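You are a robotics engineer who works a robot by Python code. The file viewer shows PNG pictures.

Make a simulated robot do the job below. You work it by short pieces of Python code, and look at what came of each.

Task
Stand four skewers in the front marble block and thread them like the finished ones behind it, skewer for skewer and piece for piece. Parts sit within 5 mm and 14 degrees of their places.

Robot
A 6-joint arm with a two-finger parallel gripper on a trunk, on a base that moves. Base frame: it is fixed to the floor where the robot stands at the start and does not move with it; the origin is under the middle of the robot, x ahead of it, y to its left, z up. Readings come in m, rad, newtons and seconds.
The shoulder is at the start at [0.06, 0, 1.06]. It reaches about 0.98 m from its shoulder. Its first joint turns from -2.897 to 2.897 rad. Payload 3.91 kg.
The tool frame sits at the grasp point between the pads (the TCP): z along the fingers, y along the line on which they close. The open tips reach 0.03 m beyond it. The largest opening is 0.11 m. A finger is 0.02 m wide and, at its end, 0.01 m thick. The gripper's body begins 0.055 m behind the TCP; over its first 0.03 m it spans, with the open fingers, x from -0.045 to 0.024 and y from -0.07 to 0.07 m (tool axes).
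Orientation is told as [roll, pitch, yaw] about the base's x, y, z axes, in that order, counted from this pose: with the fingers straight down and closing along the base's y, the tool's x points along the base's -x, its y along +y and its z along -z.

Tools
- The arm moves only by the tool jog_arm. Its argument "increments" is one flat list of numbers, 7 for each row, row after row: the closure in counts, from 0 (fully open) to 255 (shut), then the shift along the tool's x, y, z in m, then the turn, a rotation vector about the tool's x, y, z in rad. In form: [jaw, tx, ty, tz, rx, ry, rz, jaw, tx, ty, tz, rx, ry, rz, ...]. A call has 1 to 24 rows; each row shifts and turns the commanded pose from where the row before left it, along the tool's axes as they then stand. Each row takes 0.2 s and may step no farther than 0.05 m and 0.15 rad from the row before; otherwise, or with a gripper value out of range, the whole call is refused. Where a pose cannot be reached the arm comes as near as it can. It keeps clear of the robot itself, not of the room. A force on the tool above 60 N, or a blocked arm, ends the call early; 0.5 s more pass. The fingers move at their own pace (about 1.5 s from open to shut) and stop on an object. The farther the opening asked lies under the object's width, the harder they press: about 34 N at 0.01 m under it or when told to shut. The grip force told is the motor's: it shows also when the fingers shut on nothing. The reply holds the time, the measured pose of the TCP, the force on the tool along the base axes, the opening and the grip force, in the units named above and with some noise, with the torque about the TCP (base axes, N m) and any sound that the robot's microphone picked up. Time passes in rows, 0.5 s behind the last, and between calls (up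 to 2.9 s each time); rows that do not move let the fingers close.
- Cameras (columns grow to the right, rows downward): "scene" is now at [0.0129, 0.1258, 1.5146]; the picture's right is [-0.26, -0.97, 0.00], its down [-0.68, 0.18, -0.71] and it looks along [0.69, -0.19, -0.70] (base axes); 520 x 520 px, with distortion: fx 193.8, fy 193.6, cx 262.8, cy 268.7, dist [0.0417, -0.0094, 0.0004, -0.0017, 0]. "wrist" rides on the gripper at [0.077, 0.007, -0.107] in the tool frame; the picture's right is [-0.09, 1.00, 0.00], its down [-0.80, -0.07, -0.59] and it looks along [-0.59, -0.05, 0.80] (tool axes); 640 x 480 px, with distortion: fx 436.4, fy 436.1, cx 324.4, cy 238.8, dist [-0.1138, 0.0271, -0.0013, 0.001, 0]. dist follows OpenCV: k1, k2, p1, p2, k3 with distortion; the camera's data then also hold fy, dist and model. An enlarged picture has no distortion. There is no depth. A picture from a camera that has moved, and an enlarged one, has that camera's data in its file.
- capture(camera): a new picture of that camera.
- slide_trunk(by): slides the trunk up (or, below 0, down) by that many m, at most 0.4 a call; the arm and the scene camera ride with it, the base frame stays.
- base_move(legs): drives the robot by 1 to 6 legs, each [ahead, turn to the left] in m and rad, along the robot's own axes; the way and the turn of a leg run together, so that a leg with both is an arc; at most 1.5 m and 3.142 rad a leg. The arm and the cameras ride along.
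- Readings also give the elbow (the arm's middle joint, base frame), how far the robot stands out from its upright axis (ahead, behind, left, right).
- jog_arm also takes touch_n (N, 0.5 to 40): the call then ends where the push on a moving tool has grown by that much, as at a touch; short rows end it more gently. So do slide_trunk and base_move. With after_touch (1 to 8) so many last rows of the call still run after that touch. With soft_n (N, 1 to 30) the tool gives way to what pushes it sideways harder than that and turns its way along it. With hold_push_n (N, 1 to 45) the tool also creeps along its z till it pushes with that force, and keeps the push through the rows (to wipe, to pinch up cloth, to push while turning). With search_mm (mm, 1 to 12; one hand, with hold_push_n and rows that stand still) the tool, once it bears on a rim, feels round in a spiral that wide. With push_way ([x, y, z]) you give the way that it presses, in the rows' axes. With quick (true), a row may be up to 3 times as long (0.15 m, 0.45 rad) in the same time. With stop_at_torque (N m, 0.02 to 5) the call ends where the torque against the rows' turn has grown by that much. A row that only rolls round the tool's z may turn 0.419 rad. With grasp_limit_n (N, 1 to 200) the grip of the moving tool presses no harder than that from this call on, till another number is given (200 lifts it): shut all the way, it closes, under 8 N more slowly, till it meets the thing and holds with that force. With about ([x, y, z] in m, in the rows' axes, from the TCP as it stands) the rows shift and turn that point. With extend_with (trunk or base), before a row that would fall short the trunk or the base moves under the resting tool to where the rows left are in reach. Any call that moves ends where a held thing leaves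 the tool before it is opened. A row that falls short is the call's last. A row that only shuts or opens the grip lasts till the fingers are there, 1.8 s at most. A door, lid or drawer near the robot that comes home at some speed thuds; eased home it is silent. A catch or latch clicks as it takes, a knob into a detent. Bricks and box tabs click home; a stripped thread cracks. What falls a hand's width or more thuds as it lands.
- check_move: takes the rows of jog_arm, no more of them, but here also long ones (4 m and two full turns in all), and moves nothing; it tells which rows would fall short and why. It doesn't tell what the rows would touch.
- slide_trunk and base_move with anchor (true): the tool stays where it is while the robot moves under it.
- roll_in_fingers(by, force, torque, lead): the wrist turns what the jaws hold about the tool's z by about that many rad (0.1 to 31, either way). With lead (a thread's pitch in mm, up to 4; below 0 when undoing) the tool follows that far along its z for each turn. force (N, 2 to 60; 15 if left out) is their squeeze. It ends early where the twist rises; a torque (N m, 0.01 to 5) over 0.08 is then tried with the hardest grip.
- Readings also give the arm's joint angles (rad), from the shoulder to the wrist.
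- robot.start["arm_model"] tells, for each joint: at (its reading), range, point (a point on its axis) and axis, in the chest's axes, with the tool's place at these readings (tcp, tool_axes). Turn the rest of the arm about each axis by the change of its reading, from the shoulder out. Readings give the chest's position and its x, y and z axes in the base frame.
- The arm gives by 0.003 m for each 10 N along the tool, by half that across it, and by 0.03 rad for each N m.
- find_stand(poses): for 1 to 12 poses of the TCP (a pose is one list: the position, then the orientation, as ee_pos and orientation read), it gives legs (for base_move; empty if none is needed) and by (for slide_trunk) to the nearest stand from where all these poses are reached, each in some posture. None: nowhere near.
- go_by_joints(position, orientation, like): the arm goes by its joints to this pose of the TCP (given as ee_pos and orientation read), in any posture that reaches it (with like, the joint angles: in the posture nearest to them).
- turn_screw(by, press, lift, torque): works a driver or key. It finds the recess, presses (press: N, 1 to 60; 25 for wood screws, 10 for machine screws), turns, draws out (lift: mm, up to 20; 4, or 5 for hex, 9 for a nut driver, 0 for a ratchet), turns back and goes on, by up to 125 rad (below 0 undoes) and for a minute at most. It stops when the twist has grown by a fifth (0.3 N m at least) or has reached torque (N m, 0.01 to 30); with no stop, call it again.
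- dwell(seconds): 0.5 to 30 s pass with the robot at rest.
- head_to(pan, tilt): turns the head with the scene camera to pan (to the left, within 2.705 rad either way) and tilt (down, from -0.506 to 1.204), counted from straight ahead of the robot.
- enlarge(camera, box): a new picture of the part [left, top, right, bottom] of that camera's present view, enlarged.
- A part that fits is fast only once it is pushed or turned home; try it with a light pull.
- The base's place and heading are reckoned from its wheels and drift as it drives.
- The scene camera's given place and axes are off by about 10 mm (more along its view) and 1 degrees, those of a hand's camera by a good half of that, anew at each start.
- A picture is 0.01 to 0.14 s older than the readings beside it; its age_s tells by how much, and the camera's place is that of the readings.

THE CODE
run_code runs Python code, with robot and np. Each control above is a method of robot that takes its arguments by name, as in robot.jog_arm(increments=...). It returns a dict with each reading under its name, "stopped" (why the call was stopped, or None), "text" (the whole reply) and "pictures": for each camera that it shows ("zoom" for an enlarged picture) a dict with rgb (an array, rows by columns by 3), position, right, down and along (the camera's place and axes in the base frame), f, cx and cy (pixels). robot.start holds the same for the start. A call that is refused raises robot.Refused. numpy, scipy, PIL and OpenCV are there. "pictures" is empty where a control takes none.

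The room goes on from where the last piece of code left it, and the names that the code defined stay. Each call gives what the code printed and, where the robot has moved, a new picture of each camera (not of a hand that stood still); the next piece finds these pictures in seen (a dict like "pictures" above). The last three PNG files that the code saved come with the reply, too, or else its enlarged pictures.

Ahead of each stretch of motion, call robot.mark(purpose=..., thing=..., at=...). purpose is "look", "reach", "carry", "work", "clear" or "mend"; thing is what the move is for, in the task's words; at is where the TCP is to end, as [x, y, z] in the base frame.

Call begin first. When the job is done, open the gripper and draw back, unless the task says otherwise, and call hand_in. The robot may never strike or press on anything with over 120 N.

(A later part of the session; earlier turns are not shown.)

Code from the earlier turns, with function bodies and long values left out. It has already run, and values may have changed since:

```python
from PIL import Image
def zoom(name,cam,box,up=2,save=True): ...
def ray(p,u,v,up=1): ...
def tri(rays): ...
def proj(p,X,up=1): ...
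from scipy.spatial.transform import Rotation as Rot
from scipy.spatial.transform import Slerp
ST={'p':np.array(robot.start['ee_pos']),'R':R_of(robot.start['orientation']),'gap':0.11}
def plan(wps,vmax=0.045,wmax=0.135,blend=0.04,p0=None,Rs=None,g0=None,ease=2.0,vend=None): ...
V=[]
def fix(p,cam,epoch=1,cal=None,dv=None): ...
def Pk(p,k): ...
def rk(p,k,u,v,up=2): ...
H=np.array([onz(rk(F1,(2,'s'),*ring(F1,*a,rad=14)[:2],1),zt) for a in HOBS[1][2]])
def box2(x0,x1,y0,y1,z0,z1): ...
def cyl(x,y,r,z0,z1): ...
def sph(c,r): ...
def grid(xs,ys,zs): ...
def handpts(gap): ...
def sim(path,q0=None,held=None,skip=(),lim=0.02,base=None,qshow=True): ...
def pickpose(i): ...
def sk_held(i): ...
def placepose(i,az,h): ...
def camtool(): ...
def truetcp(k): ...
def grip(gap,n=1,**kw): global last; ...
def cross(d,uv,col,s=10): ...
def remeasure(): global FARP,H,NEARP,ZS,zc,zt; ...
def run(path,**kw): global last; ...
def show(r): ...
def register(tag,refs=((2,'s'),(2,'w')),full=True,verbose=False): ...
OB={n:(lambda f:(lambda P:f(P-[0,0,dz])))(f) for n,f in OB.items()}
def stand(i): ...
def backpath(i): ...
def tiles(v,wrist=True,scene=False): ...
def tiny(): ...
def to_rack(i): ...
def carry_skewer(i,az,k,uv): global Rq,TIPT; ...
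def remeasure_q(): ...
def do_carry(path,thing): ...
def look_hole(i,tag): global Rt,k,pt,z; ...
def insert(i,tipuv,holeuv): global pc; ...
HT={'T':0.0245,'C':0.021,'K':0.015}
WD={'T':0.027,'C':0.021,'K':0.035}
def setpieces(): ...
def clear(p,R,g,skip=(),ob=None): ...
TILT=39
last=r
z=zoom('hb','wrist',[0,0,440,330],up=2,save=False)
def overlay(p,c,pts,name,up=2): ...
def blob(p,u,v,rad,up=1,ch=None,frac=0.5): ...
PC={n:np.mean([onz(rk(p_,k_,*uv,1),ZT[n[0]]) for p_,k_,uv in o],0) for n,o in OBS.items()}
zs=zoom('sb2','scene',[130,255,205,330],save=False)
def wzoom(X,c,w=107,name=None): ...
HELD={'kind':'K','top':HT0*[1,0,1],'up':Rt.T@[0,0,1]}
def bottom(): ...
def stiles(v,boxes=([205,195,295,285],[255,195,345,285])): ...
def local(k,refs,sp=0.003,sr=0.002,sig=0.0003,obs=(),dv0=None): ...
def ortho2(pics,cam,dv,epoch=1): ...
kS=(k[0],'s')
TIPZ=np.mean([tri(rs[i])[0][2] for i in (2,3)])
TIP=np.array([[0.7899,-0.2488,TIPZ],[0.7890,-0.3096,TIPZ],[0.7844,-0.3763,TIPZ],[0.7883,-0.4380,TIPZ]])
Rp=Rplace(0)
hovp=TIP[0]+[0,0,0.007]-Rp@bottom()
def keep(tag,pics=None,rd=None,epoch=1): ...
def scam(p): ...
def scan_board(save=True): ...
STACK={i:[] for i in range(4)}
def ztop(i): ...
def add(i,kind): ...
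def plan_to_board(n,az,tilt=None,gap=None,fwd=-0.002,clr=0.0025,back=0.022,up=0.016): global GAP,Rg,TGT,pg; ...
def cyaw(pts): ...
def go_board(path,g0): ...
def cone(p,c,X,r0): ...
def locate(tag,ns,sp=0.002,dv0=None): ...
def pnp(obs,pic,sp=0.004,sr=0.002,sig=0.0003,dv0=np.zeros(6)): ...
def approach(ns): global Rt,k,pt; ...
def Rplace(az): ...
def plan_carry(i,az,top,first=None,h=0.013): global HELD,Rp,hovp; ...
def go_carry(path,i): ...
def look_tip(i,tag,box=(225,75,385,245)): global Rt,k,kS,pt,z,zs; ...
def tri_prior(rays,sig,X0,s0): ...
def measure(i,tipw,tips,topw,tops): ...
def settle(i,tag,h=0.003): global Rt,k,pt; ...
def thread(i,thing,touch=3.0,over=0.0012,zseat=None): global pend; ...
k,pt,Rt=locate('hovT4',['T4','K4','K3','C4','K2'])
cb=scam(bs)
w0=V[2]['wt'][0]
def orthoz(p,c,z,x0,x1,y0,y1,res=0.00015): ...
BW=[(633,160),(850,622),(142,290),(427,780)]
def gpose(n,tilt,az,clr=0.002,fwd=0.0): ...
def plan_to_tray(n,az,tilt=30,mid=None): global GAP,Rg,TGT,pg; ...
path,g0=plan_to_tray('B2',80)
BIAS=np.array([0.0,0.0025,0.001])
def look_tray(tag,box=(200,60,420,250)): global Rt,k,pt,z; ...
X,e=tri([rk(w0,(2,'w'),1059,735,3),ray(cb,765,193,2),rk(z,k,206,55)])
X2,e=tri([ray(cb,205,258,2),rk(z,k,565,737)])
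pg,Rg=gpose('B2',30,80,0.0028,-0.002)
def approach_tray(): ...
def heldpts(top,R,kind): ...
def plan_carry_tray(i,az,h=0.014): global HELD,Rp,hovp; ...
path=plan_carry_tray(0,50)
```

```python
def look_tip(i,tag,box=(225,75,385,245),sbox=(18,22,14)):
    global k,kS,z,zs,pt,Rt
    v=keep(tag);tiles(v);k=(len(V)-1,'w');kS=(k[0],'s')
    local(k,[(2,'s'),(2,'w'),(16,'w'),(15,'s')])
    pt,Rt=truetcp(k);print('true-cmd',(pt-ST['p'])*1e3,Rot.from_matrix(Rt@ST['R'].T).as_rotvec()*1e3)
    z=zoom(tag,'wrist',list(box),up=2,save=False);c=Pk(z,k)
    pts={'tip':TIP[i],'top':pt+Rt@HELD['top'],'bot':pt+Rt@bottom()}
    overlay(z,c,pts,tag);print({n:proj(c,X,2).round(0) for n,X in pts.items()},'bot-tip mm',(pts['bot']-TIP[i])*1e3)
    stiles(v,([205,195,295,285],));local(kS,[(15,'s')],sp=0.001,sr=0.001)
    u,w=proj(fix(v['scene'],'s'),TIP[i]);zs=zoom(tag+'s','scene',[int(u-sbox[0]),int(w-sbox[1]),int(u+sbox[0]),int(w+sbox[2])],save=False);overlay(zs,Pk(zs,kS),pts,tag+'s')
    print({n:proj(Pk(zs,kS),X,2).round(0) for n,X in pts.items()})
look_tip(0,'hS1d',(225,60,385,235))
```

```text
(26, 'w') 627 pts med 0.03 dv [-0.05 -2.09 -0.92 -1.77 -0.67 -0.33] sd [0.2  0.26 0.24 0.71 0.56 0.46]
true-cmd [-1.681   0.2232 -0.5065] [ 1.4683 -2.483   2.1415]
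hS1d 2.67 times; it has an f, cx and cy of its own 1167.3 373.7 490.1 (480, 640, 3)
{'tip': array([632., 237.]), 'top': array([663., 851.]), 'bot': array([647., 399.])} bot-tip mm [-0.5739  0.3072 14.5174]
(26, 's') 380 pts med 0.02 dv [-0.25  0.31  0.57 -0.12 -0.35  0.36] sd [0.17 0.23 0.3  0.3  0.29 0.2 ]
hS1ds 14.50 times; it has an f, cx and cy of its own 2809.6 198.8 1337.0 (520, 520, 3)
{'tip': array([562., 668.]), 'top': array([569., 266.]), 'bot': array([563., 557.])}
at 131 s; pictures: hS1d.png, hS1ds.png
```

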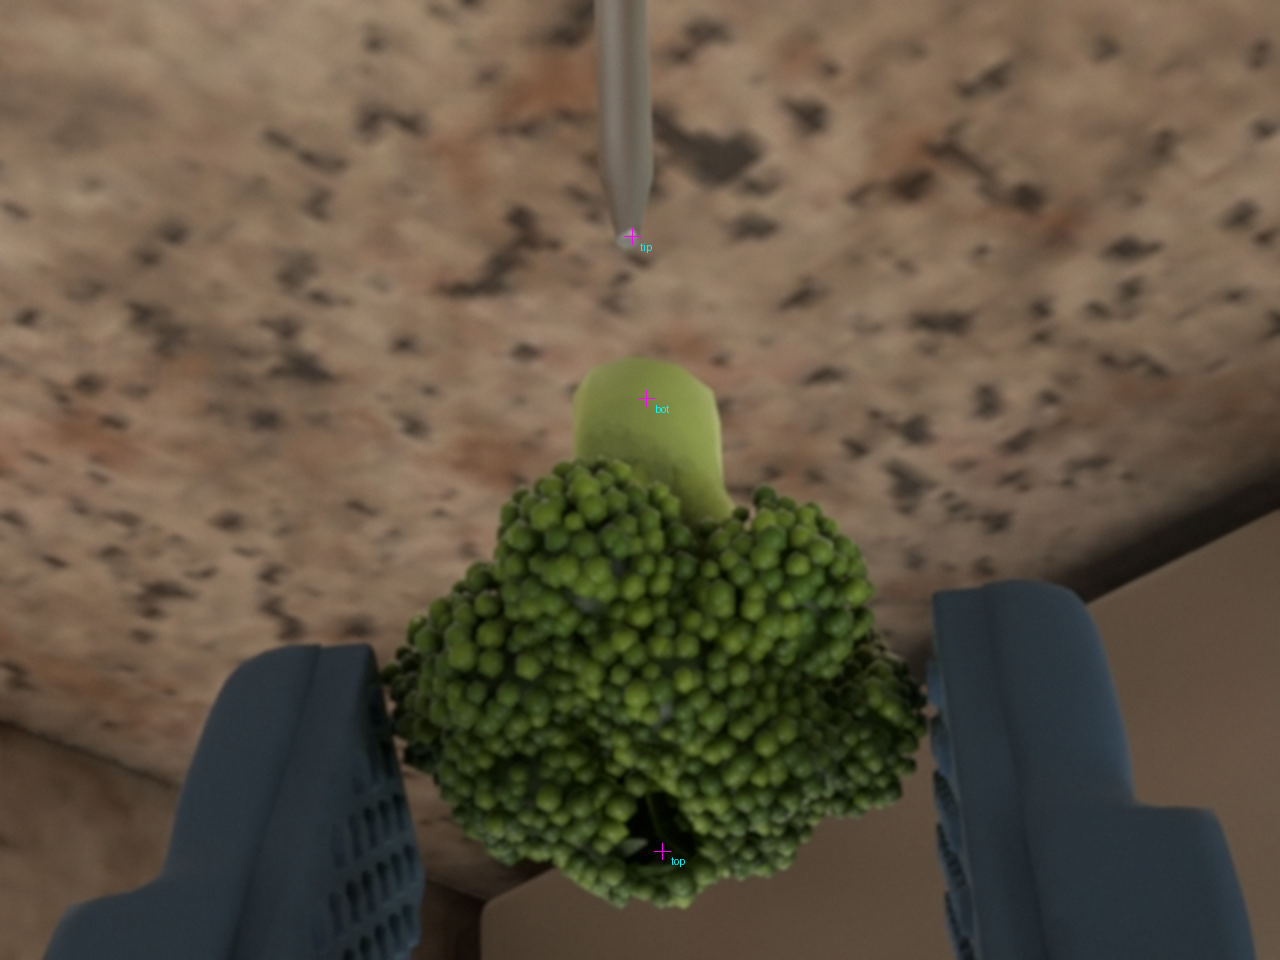

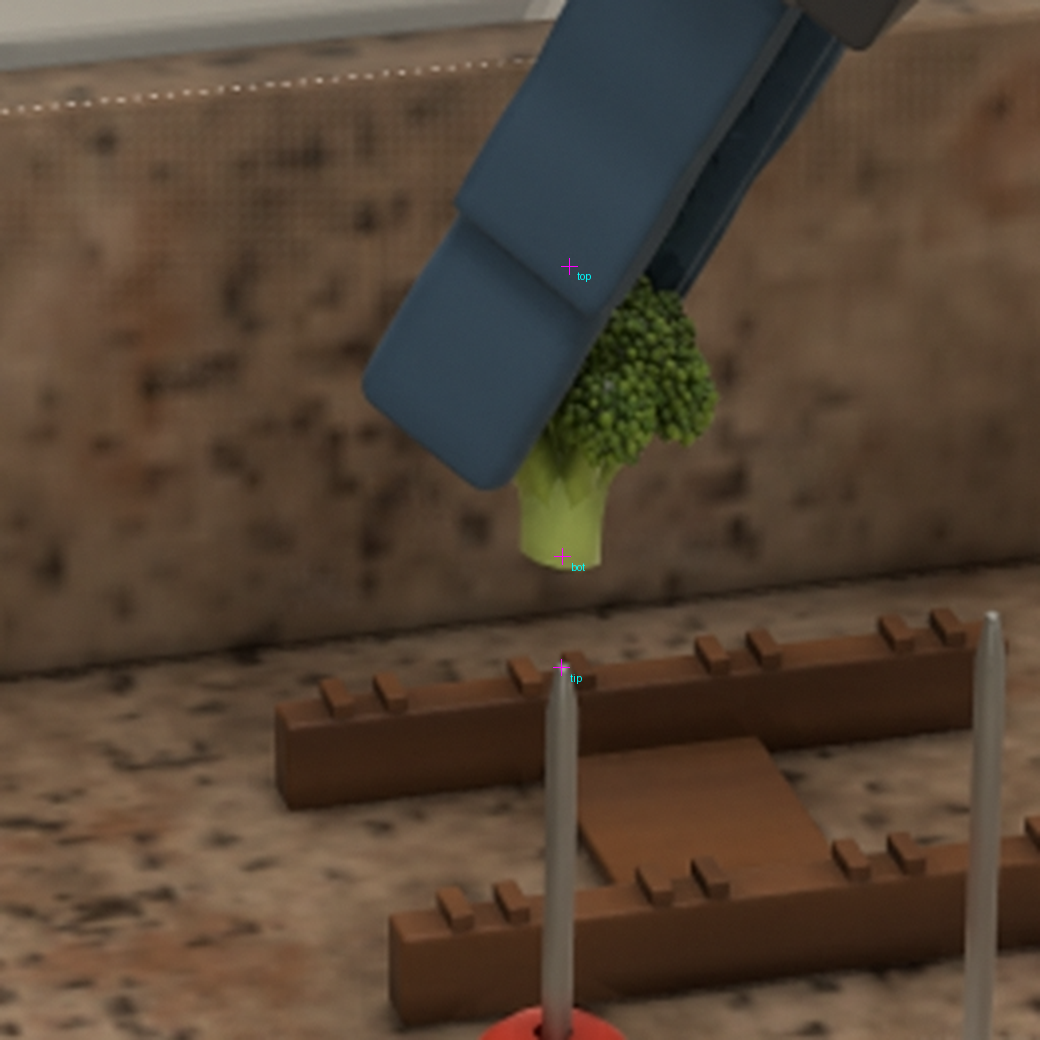

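```python
def measure_b(i,tipw,tips,botw,bots):
    rs=[rk(z,k,*tipw)]+([rk(zs,kS,*tips)] if tips else [])
    X,e=tri_prior(rs,[1e-4,1.5e-4],np.r_[H[i,:2],TIPZ-0.0001],[.01,.01,.00015]);TIP[i]=X;print('tip',X,e,'lean',(X-H[i])[:2]*1e3)
    rs=[rk(z,k,*botw)]+([rk(zs,kS,*bots)] if bots else [])
    X,e=tri_prior(rs,[2e-4,2e-4],pt+Rt@bottom(),[.0015]*3);b=Rt.T@(X-pt);print('bot in tool',b*1e3,e,'was',bottom()*1e3);HELD['top']=HELD['top']+b-bottom()
    print('bot-tip mm',(pt+Rt@bottom()-TIP[i])*1e3)
measure_b(0,(629,239),(563,666),(646.5,406),(560.5,553))
r=thread(0,'broccoli floret')
add(0,'B')
zoom('s1done','scene',[246,182,296,242],up=2)
```

```text
tip [ 0.79   -0.2524  1.049 ] [0.07 0.11] lean [ 0.2736 -0.1293]
bot in tool [16.4177  0.1095 46.5864] [0.   0.01] was [16.8954  0.1781 46.7107]
bot-tip mm [-0.5716  0.663  14.8328]
5 rows; ik 0.0 | close: 
t 134.2 pos [ 0.7843 -0.2566  1.0485] err mm [0.6 2.7 0.6] rot [-0.9 -2.7  0.2] F [-0.2, 0.3, 2.5] gap 0.0359 10.2 q [0.3, 0.368, 0.0, 1.426, 0.525, 1.178, -1.347] chest z 0.9112 stop None
above seat mm [ 0.   0.  -1.2] [ 0.5871  2.6558 -0.6454]
s1done 8.74 times; it has an f, cx and cy of its own 1694.3 188.2 753.3 (520, 520, 3)
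at 134 s; pictures: scene, wrist, s1done.png
```

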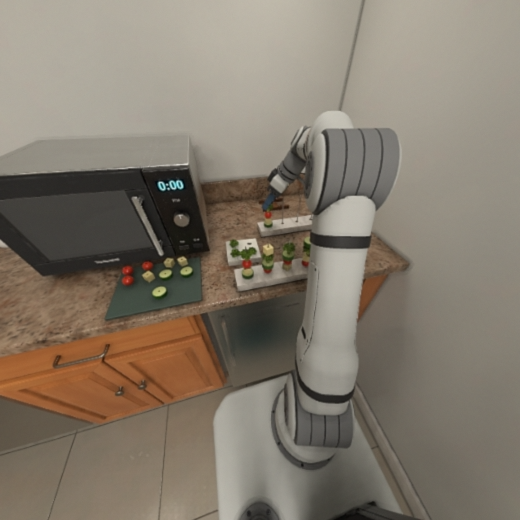

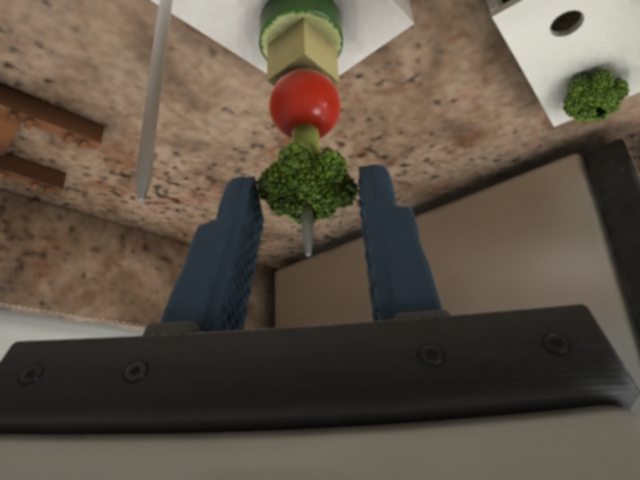

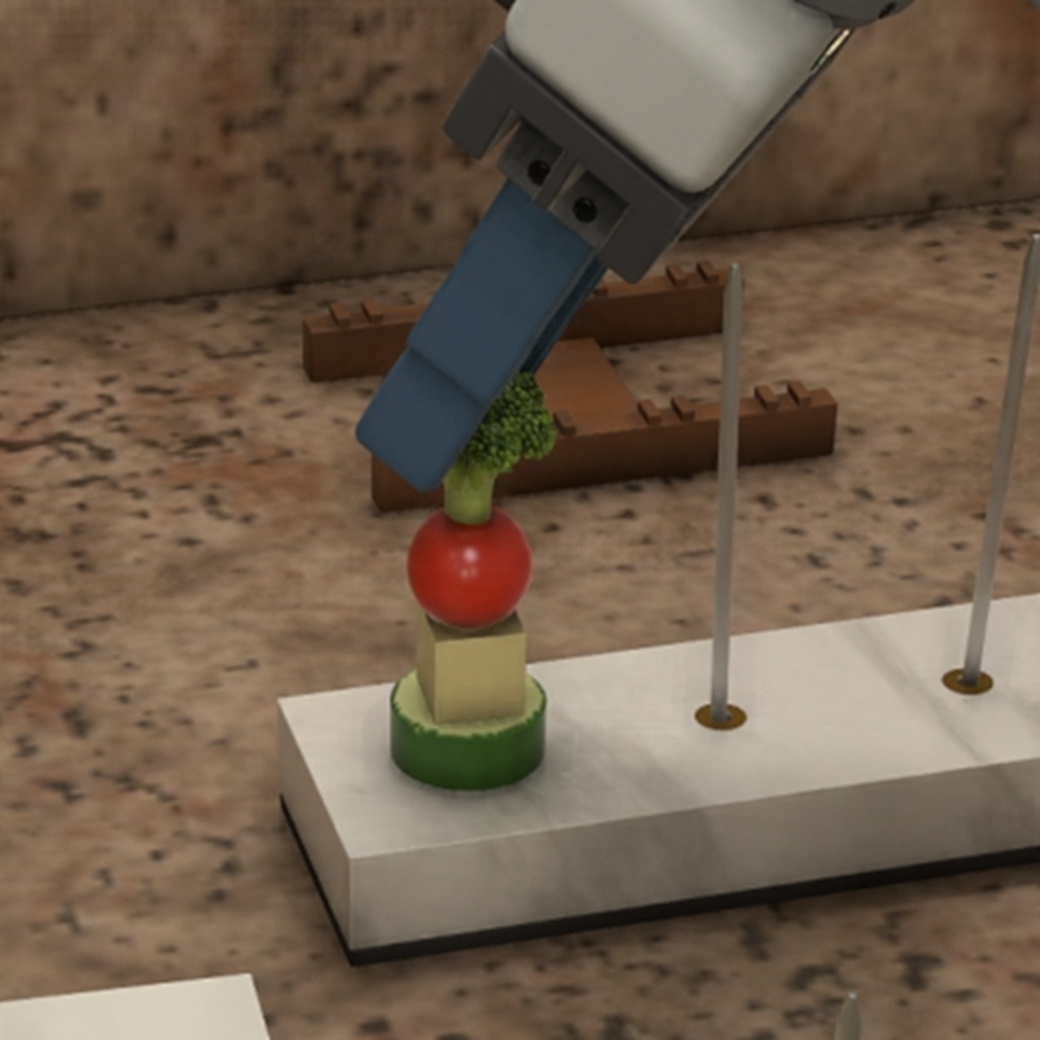

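```python
def plan_to_board(n,az,tilt=None,gap=None,fwd=-0.002,clr=0.0025,back=0.022,up=0.016,ret=(0.033,0.035),pre=(-0.012,-0.012,0.045)):
    global pg,Rg,GAP,TGT
    tilt=TILT if tilt is None else tilt;GAP=WD[n[0]]+0.012 if gap is None else gap;TGT=n
    pg,Rg=gpose(n,tilt,az,clr,fwd);hov=pg-Rg[:,2]*back+[0,0,up]
    p,R=ST['p'],ST['R'];g0=last['finger_gap']+0.010;hz=R[:,2]*[1,1,0];hz/=max(np.linalg.norm(hz),1e-6);sl=Slerp([0,1],Rot.from_matrix([R,Rg]))
    a=p-hz*ret[0]+[0,0,ret[1]];b=np.r_[a[:2]+[-0.03,0.04],max(1.112,a[2]+0.015)]
    path=plan([(a,R,g0),(b,sl(.12).as_matrix(),g0),((0.60,-0.03,1.115),sl(.55).as_matrix(),GAP),(hov+BIAS+pre,Rg,GAP),(hov+BIAS,Rg,GAP)],blend=[0.02,0.06,0.08,0.03],g0=g0,vend=3)
    q=sim(path,lim=0.022);print('final:',end=' ');sim(plan([(pg-Rg[:,2]*0.01+[0,0,0.006],Rg,GAP),(pg,Rg,GAP)],p0=hov,Rs=Rg,g0=GAP,vmax=0.01),q0=q,lim=0.015)
    return path,g0
scan_board(False)
path,g0=plan_to_board('T3',0,ret=(0.015,0.045))
```

```text
board shifts mm {'T1': [-0.4, -0.2], 'T2': [-0.3, -0.2], 'T3': [-0.4, -0.2], 'C2': [-0.4, -0.1], 'C3': [-0.3, -0.1], 'C4': [-0.3, -0.2], 'K2': [-0.3, -0.2], 'K3': [-0.3, -0.2], 'K4': [-0.3, -0.1]}
18 rows; ik 0.0 | close: finger-P14 4@0, finger-T3 19@17, finger-S1 21@0, finger-S2 22@0
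   q end [-0.97  0.26  0.    1.81 -0.79  0.82  1.45] max step [0.15 0.1  0.   0.13 0.18 0.09 0.3 ] travel [1.3 1.1 0.  0.9 1.3 0.8 2.8] 
final: 6 rows; ik 0.0 | close: finger-board 3@5, finger-T3 6@3, finger-C2 10@5, finger-counter 12@5
   q end [-0.95  0.31  0.    1.84 -0.85  0.75  1.51] max step [0.01 0.01 0.   0.01 0.01 0.02 0.01] travel [0.  0.1 0.  0.  0.1 0.1 0.1]
at 134 s; pictures: 283_zoom.png
```

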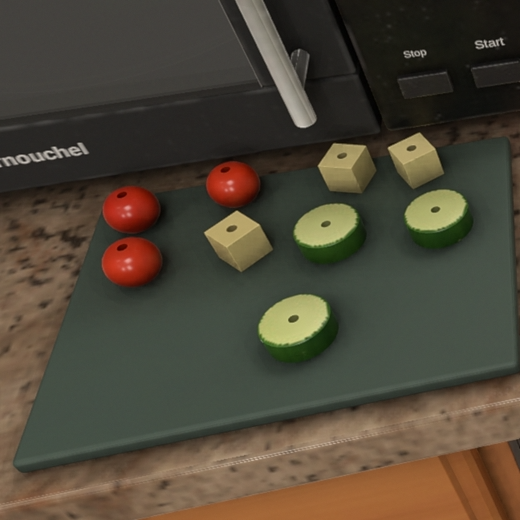

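```python
r=go_board(path,g0)
k,pt,Rt=locate('hovT3',['T3','C2','K3','K2','K4'])
```

```text
t 135.0 pos [ 0.7844 -0.2566  1.0481] err mm [0.7 2.7 0.2] rot [-0.9 -2.7  0.2] F [0.4, 0.2, -0.2] gap 0.0456 0.0 q [0.3, 0.368, 0.0, 1.426, 0.525, 1.178, -1.347] chest z 0.9111 stop None
    ['mean force: [-0.03, -0.2, 0.67]']
t 139.0 pos [0.5963 0.2328 0.987 ] err mm [-0.   3.8  1.1] rot [-1.6  4.7  3.7] F [0.7, -0.4, -0.6] gap 0.039 0.0 q [-0.977, 0.264, 0.0, 1.794, -0.778, 0.826, 1.435] chest z 0.9111 stop None
T3 r mm 13.71 0.79
(27, 'w') dv [-0.31 -2.05 -0.46 -0.31  0.29  0.26] {'T3': 0.18, 'C2': 0.14, 'K3': 0.07} true-cmd [ 0.4  -0.18  1.67] [-1.6  4.2  3.4]
at 139 s; pictures: scene, wrist, loc.png
```

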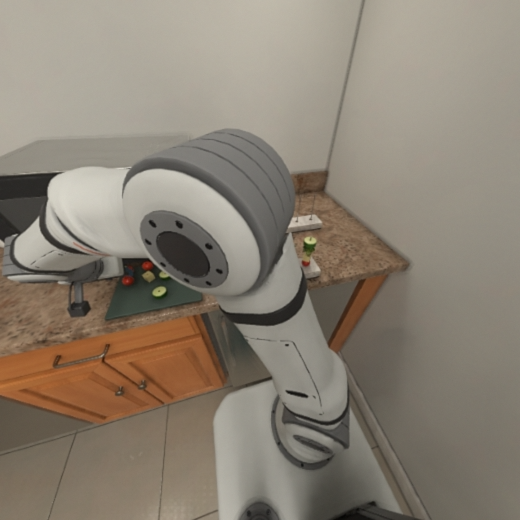

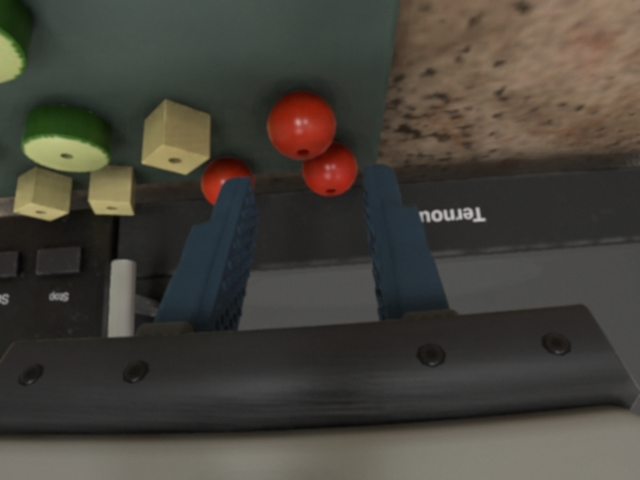

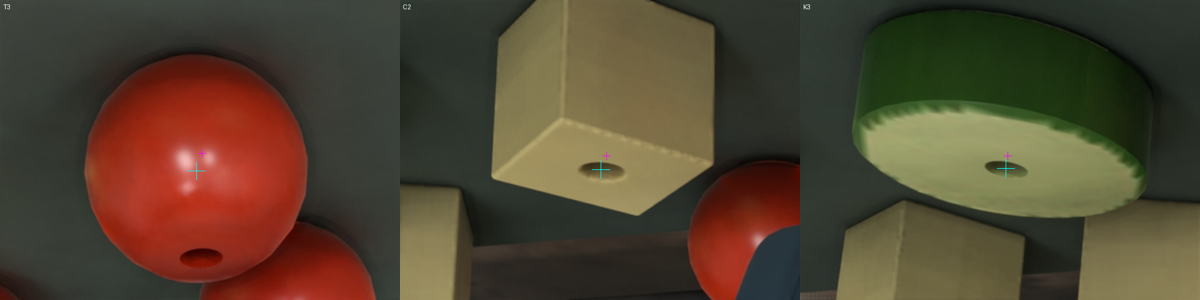

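```python
top=approach(['T3','C2','K3','C4','C3'])
assert abs(top[1])<0.0012
zpre=zoom('Tpre','wrist',[240,128,376,240],save=False)
path=plan_carry(1,-3,top)
r=go_carry(path,1)
zpost=zoom('Tpost','wrist',[240,128,376,240],save=False)
Image.fromarray(np.hstack([zpre['rgb'],zpost['rgb']])).save('cmp.png')
look_tip(1,'hS2a')
```

```text
t 140.3 pos [0.6108 0.228  0.9515] err mm [ 0.6  1.5 -0.3] rot [-0.8  4.7 -5.6] F [-0.8, -0.4, -0.2] gap 0.039 0.1 q [-0.953, 0.316, 0.0, 1.826, -0.836, 0.756, 1.506] chest z 0.9111 stop None
T3 r mm 13.58 0.63
(28, 'w') dv [-0.59 -4.14  0.06 -1.21 -0.37 -0.43] {'T3': 0.23, 'C2': 0.35, 'K3': 0.03, 'C4': 0.12, 'C3': 0.08} true-cmd [ 1.29 -0.85 -0.32] [-0.6  5.1 -3.8]
hole top in tool mm [-4.5477  0.8994 13.2187]
Tpre 4.23 times; it has an f, cx and cy of its own 1847.6 390.6 474.5 (480, 640, 3)
19 rows; ik 0.0 | close: held-board 11@0, finger-board 13@0, held-S2 13@18, finger-C2 15@0, finger-S2 18@18
   q end [ 0.28  0.18  0.    1.61  0.23  0.71 -0.36] max step [0.13 0.09 0.   0.07 0.1  0.06 0.17] travel [1.2 0.9 0.  0.6 1.1 0.3 1.9] 
t 142.0 pos [0.6106 0.2288 0.9528] err mm [-0.9  3.2  1.3] rot [  4.4 -10.5   2.9] F [-0.5, -0.3, -0.5] gap 0.027 10.0 q [-0.953, 0.312, 0.0, 1.834, -0.853, 0.749, 1.524] chest z 0.9111 stop None
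    ['mean force: [0.19, 0.05, 0.12]']
t 146.2 pos [ 0.7788 -0.3075  1.0948] err mm [-0.4  3.  -0.9] rot [ 5.7 -5.7  1.8] F [0.0, 0.0, -0.6] gap 0.027 9.6 q [0.276, 0.169, 0.0, 1.625, 0.237, 0.695, -0.363] chest z 0.9111 stop None
Tpost 4.23 times; it has an f, cx and cy of its own 1847.6 390.6 474.5 (480, 640, 3)
(29, 'w') 817 pts med 0.04 dv [-0.93 -0.07 -0.93 -1.12  2.05  0.36] sd [0.13 0.17 0.2  0.24 0.57 0.3 ]
true-cmd [-1.9436  2.5107 -1.8052] [ 6.126  -5.7544  2.2653]
hS2a 2.76 times; it has an f, cx and cy of its own 1206.1 375.3 462.5 (480, 640, 3)
{'tip': array([618., 320.]), 'top': array([669., 868.]), 'bot': array([649., 506.])} bot-tip mm [ 0.2403  1.2321 13.2601]
(29, 's') 381 pts med 0.01 dv [-0.3   0.33  0.59 -0.09 -0.36  0.36] sd [0.17 0.23 0.3  0.3  0.29 0.2 ]
hS2as 14.50 times; it has an f, cx and cy of its own 2809.6 -17.8 1365.2 (520, 520, 3)
{'tip': array([561., 672.]), 'top': array([574., 375.]), 'bot': array([558., 570.])}
at 146 s; pictures: scene, wrist, cmp.png, hS2a.png, hS2as.png
```

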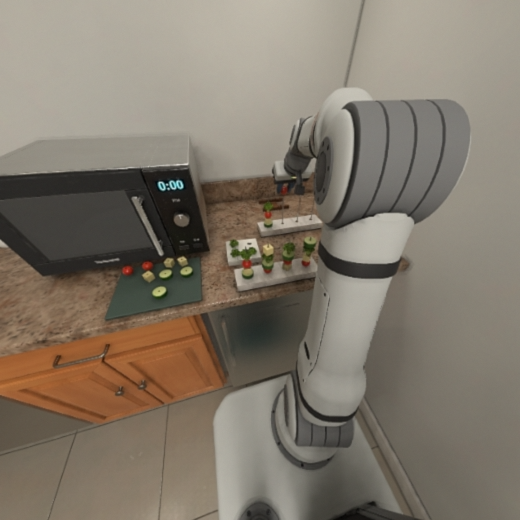

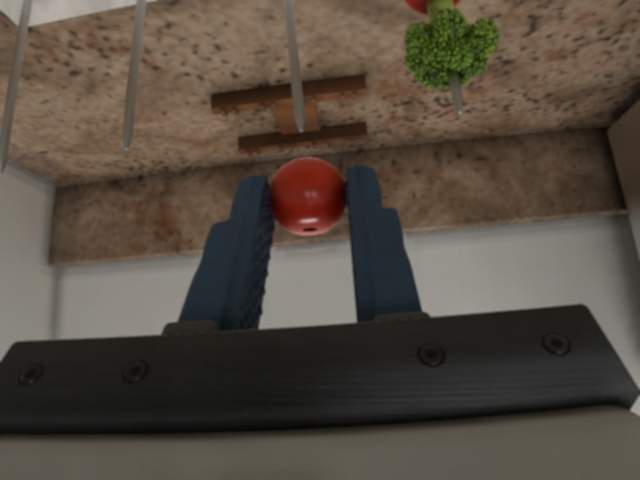

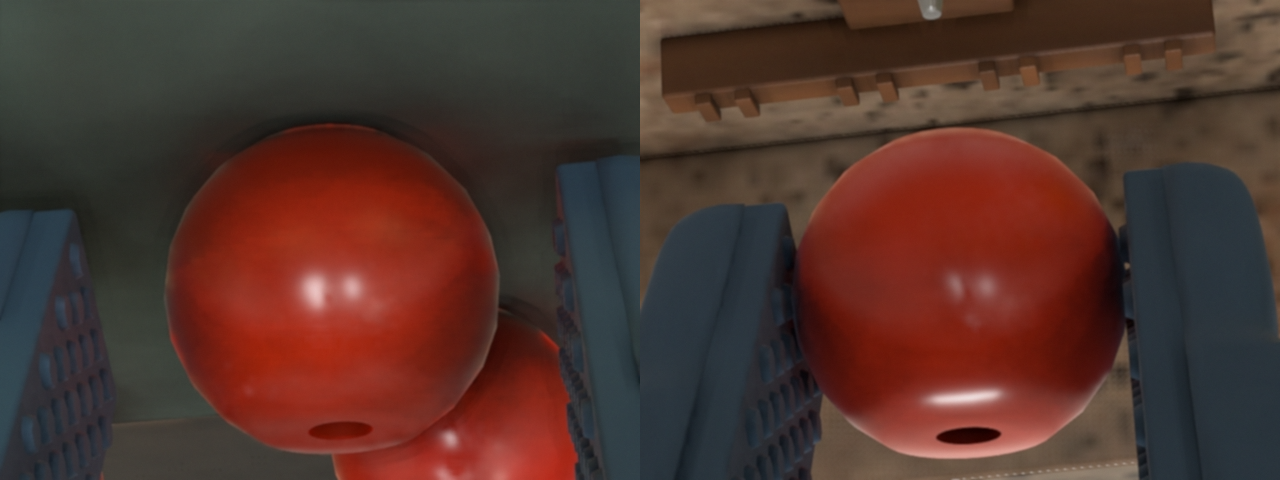

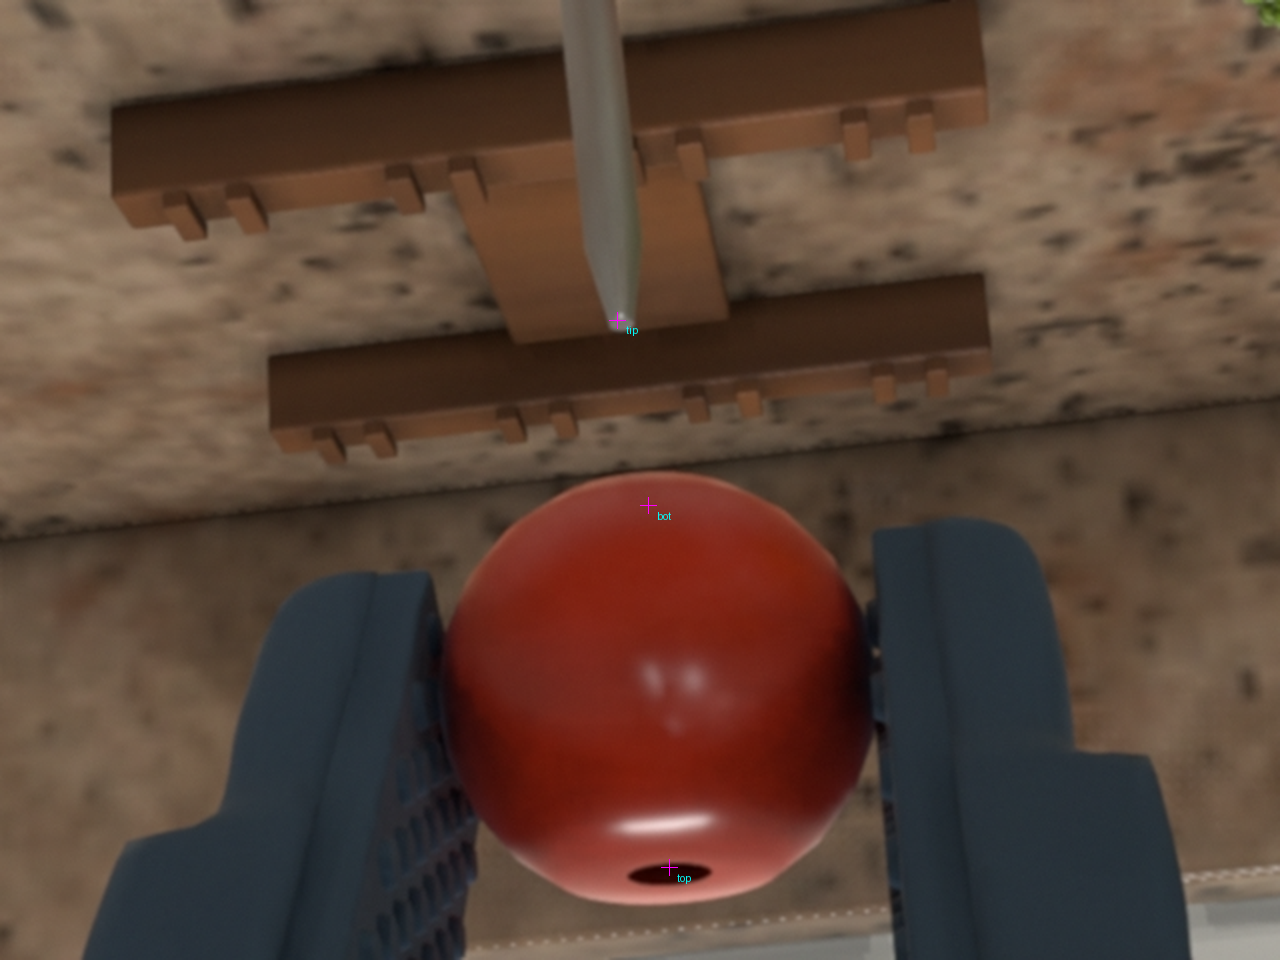

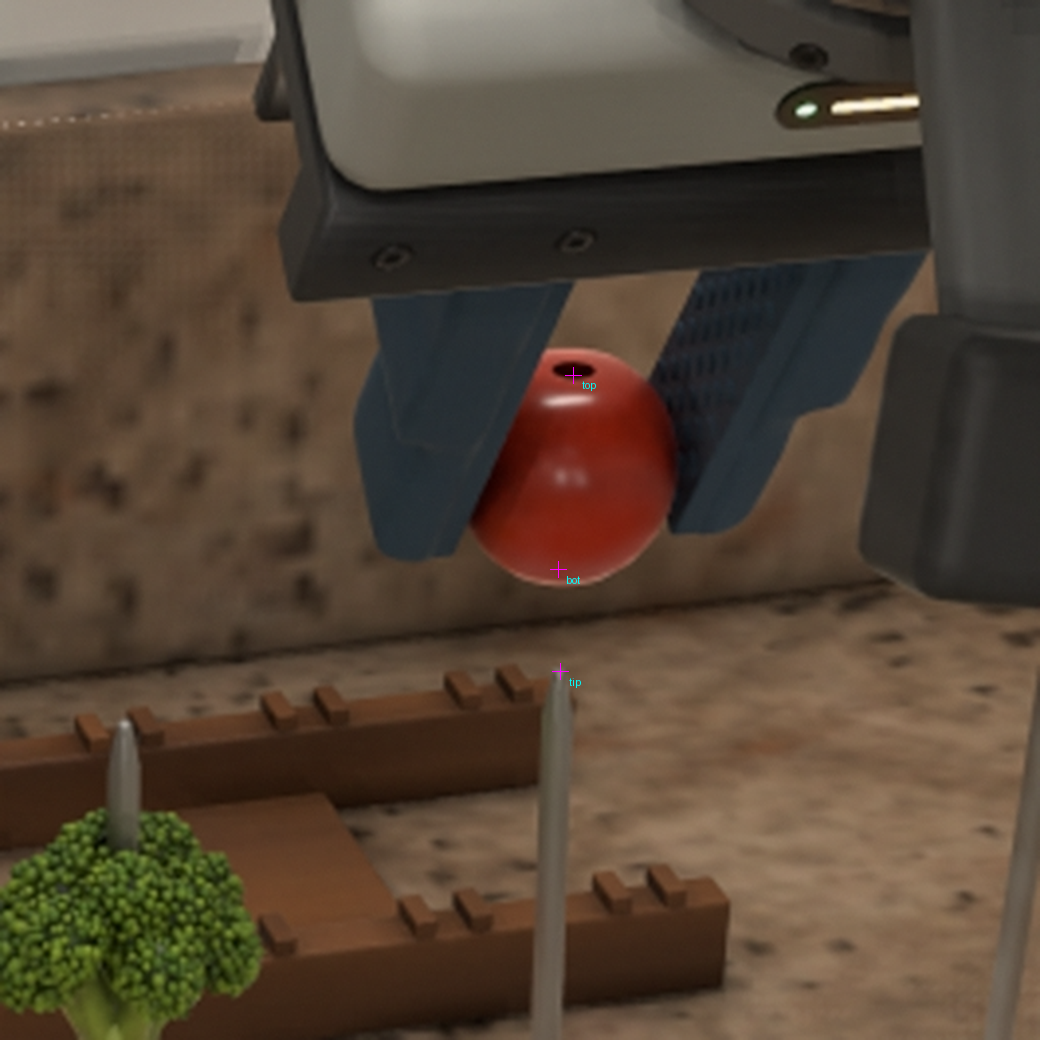

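```python
measure(1,(621,322),(560,672),(670,874),(573,370))
r=thread(1,'tomato')
add(1,'T')
scan_board(False)
path,g0=plan_to_board('K2',5,fwd=0)
```

```text
tip [ 0.7893 -0.3095  1.0489] [0.08 0.15] lean [0.7485 4.4944]
top in tool [-5.1381 -0.0298 13.3069] [0.04 0.11] was [-4.5477  0.     13.2187]
bot-tip mm [ 0.4823  1.0651 13.6139]
8 rows; ik 0.0 | close: finger-block 0@7, body-P14 6@6, finger-S2 7@1, conn-P14 8@7, conn-S2 10@6, finger-P14 14@4
t 151.9 pos [ 0.7779 -0.3124  0.9718] err mm [1.9 1.1 1.6] rot [ 1.  -2.1  0.7] F [0.2, -1.0, 0.5] gap 0.027 9.1 q [0.288, 0.255, 0.0, 1.855, 0.419, 0.396, -0.578] chest z 0.9111 stop None
above seat mm [ 0.   0.  -1.2] [1.8729 1.1262 0.4295]
board shifts mm {'T1': [-0.3, -0.2], 'T2': [-0.3, -0.2], 'C2': [-0.3, -0.1], 'C3': [-0.3, -0.1], 'C4': [-0.3, -0.1], 'K2': [-0.3, -0.1], 'K3': [-0.3, -0.1], 'K4': [-0.3, -0.1]}
18 rows; ik 0.0 | close: finger-P21 3@0, finger-block 8@0, finger-P14 14@0, body-P14 14@0, finger-P12 14@0, finger-P11 14@0, finger-P13 14@0, finger-S2 16@0, conn-P14 16@0, conn-S2 18@0
   q end [-0.96 -0.03  0.    2.17 -0.83  0.71  1.44] max step [0.13 0.07 0.   0.05 0.11 0.08 0.18] travel [1.3 0.7 0.  0.4 1.3 0.5 2. ] 
final: 6 rows; ik 0.0 | close: finger-board 3@5, finger-K2 6@5, finger-counter 12@5
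   q end [-0.93  0.03  0.    2.2  -0.92  0.63  1.53] max step [0.01 0.02 0.   0.01 0.02 0.02 0.02] travel [0.  0.1 0.  0.  0.1 0.1 0.1]
at 152 s; pictures: scene, wrist, 315_zoom.png
```

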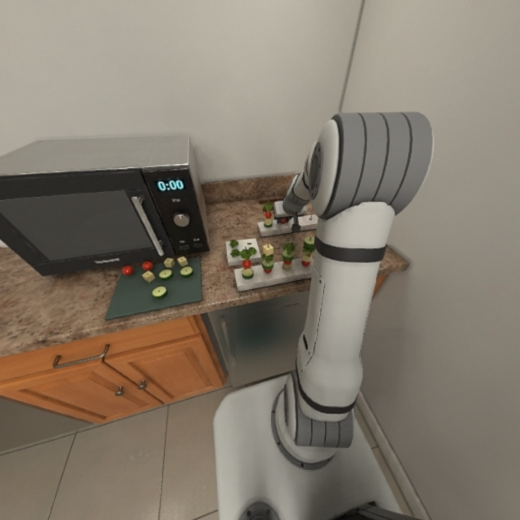

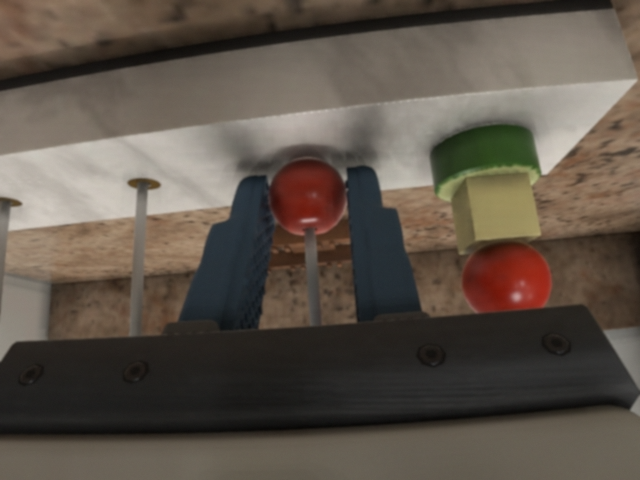

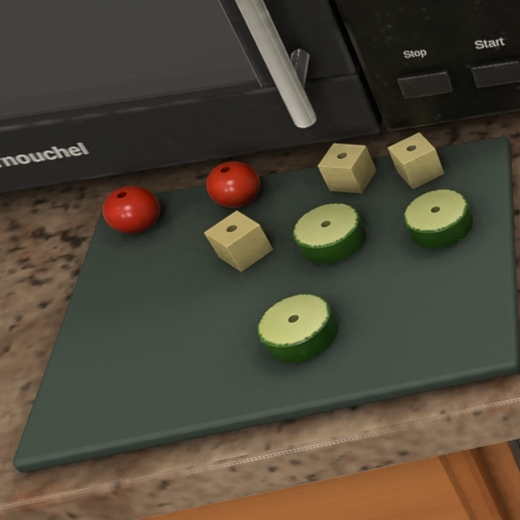

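```python
r=go_board(path,g0)
k,pt,Rt=locate('hovK2',['K2','C2','K3','K4','C4','T1'])
```

```text
t 152.5 pos [ 0.7778 -0.3123  0.9717] err mm [1.8 1.2 1.5] rot [ 1.  -2.1  0.7] F [0.4, -0.3, -0.3] gap 0.0369 0.1 q [0.288, 0.255, 0.0, 1.855, 0.419, 0.396, -0.578] chest z 0.9111 stop None
    ['mean force: [0.0, 0.09, -0.02]']
t 156.5 pos [0.5304 0.138  0.9863] err mm [2.1 2.1 0.4] rot [-2.4  0.5 -4.2] F [1.0, 0.7, -0.2] gap 0.047 0.0 q [-0.969, -0.023, 0.0, 2.159, -0.831, 0.717, 1.443] chest z 0.9111 stop None
T1 r mm 13.58 1.0
(30, 'w') dv [-1.12 -2.42  0.11 -0.6   0.68  0.05] {'K2': 0.08, 'C2': 3.13, 'K3': 0.08, 'K4': 0.04, 'C4': 3.46, 'T1': 0.28} true-cmd [ 1.66 -1.18 -0.08] [-3.3  1.  -5.9]
at 157 s; pictures: scene, wrist, loc.png
```

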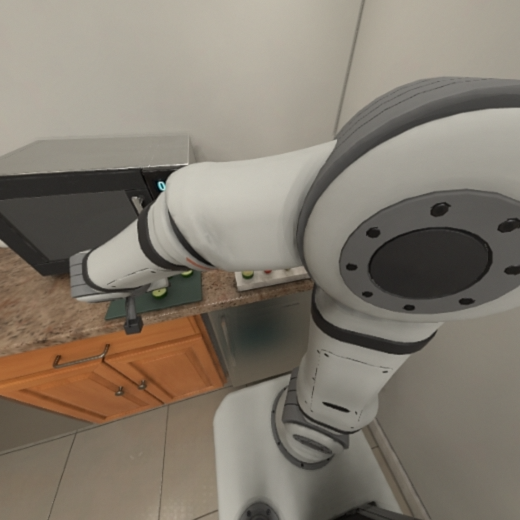

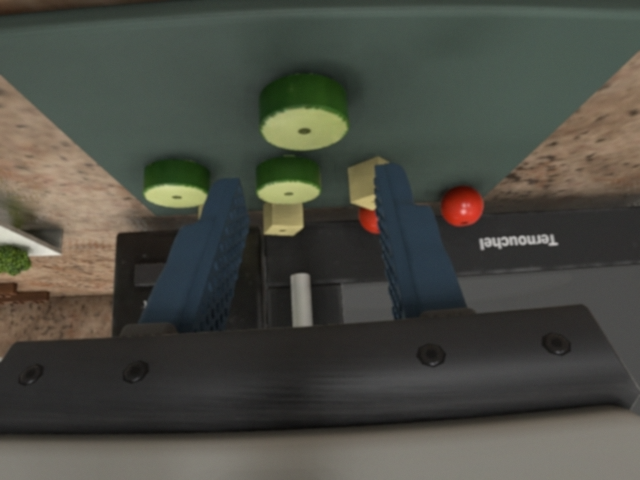

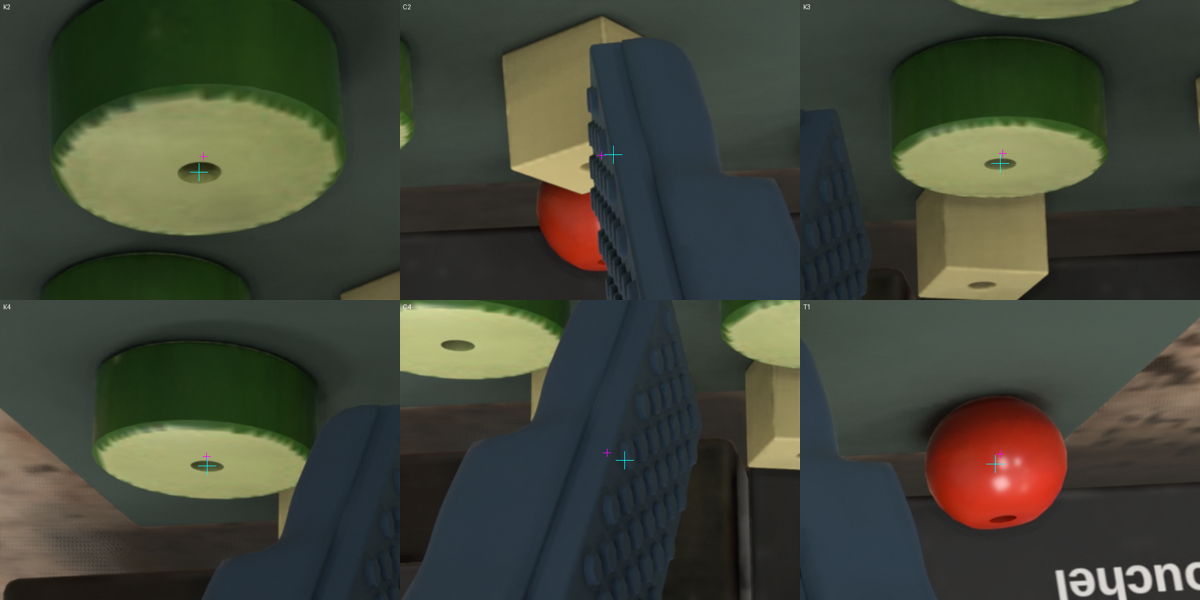

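```python
KH=k;zh=zoom('handleW','wrist',[250,235,357,315],save=False)
top=approach(['K2','K3','K4','T1'])
assert abs(top[1])<0.0015
TIP[1]=np.r_[H[1,:2],TIPZ];BIAS2=np.array([0.002,-0.002,0.002])
path=plan_carry(1,0,top)
r=go_carry(path,1)
Image.fromarray(zh['rgb']).save('cmp.png')
look_tip(1,'hS2b')
```

```text
handleW 5.94 times; it has an f, cx and cy of its own 2591.4 445.3 23.1 (480, 640, 3)
t 157.9 pos [0.5423 0.1362 0.9517] err mm [ 0.2  1.6 -0.1] rot [-2.6  2.5  1.8] F [-0.2, -0.5, -0.2] gap 0.047 0.1 q [-0.937, 0.037, 0.0, 2.196, -0.92, 0.632, 1.527] chest z 0.9111 stop None
T1 r mm 13.65 0.91
(31, 'w') dv [-0.97 -2.84  0.5  -0.04  0.55 -2.09] {'K2': 0.28, 'K3': 0.37, 'K4': 1.37, 'T1': 0.2} true-cmd [-0.51 -1.09  1.26] [-2.9  3.   2.8]
hole top in tool mm [ 2.1893  1.0569 21.4058]
17 rows; ik 0.0 | close: held-board 11@0, held-S2 13@16, finger-board 15@0
   q end [ 0.31  0.18  0.    1.6   0.29  0.73 -0.47] max step [0.13 0.07 0.   0.08 0.11 0.07 0.18] travel [1.3 0.7 0.  0.6 1.2 0.3 2. ] 
t 159.3 pos [0.5423 0.1364 0.952 ] err mm [ 0.7  2.9 -1.1] rot [ 2.9 -3.3  0.9] F [0.9, 0.2, 0.3] gap 0.0341 10.3 q [-0.937, 0.035, 0.0, 2.197, -0.922, 0.628, 1.531] chest z 0.9111 stop None
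    ['mean force: [-0.07, -0.02, 0.28]']
t 163.2 pos [ 0.7798 -0.3134  1.0953] err mm [ 1.   2.5 -2. ] rot [-1.3 -4.5  0.9] F [0.8, -0.3, 0.0] gap 0.0341 10.2 q [0.298, 0.18, 0.0, 1.609, 0.291, 0.714, -0.466] chest z 0.9111 stop None
(32, 'w') 815 pts med 0.04 dv [-1.41 -0.43  0.47 -0.49  0.71 -0.33] sd [0.13 0.17 0.21 0.24 0.58 0.31]
true-cmd [-0.1656  2.2075 -1.8999] [-0.7203 -5.9987  1.0878]
hS2b 2.76 times; it has an f, cx and cy of its own 1206.1 375.3 462.5 (480, 640, 3)
{'tip': array([631., 282.]), 'top': array([660., 705.]), 'bot': array([648., 482.])} bot-tip mm [ 2.0343  0.1964 13.171 ]
(32, 's') 376 pts med 0.02 dv [-0.56  0.59  0.44 -0.31 -0.54  0.41] sd [0.17 0.24 0.31 0.33 0.3  0.2 ]
hS2bs 14.50 times; it has an f, cx and cy of its own 2809.6 -31.9 1365.2 (520, 520, 3)
{'tip': array([567., 670.]), 'top': array([577., 440.]), 'bot': array([568., 562.])}
at 163 s; pictures: scene, wrist, cmp.png, hS2b.png, hS2bs.png
```

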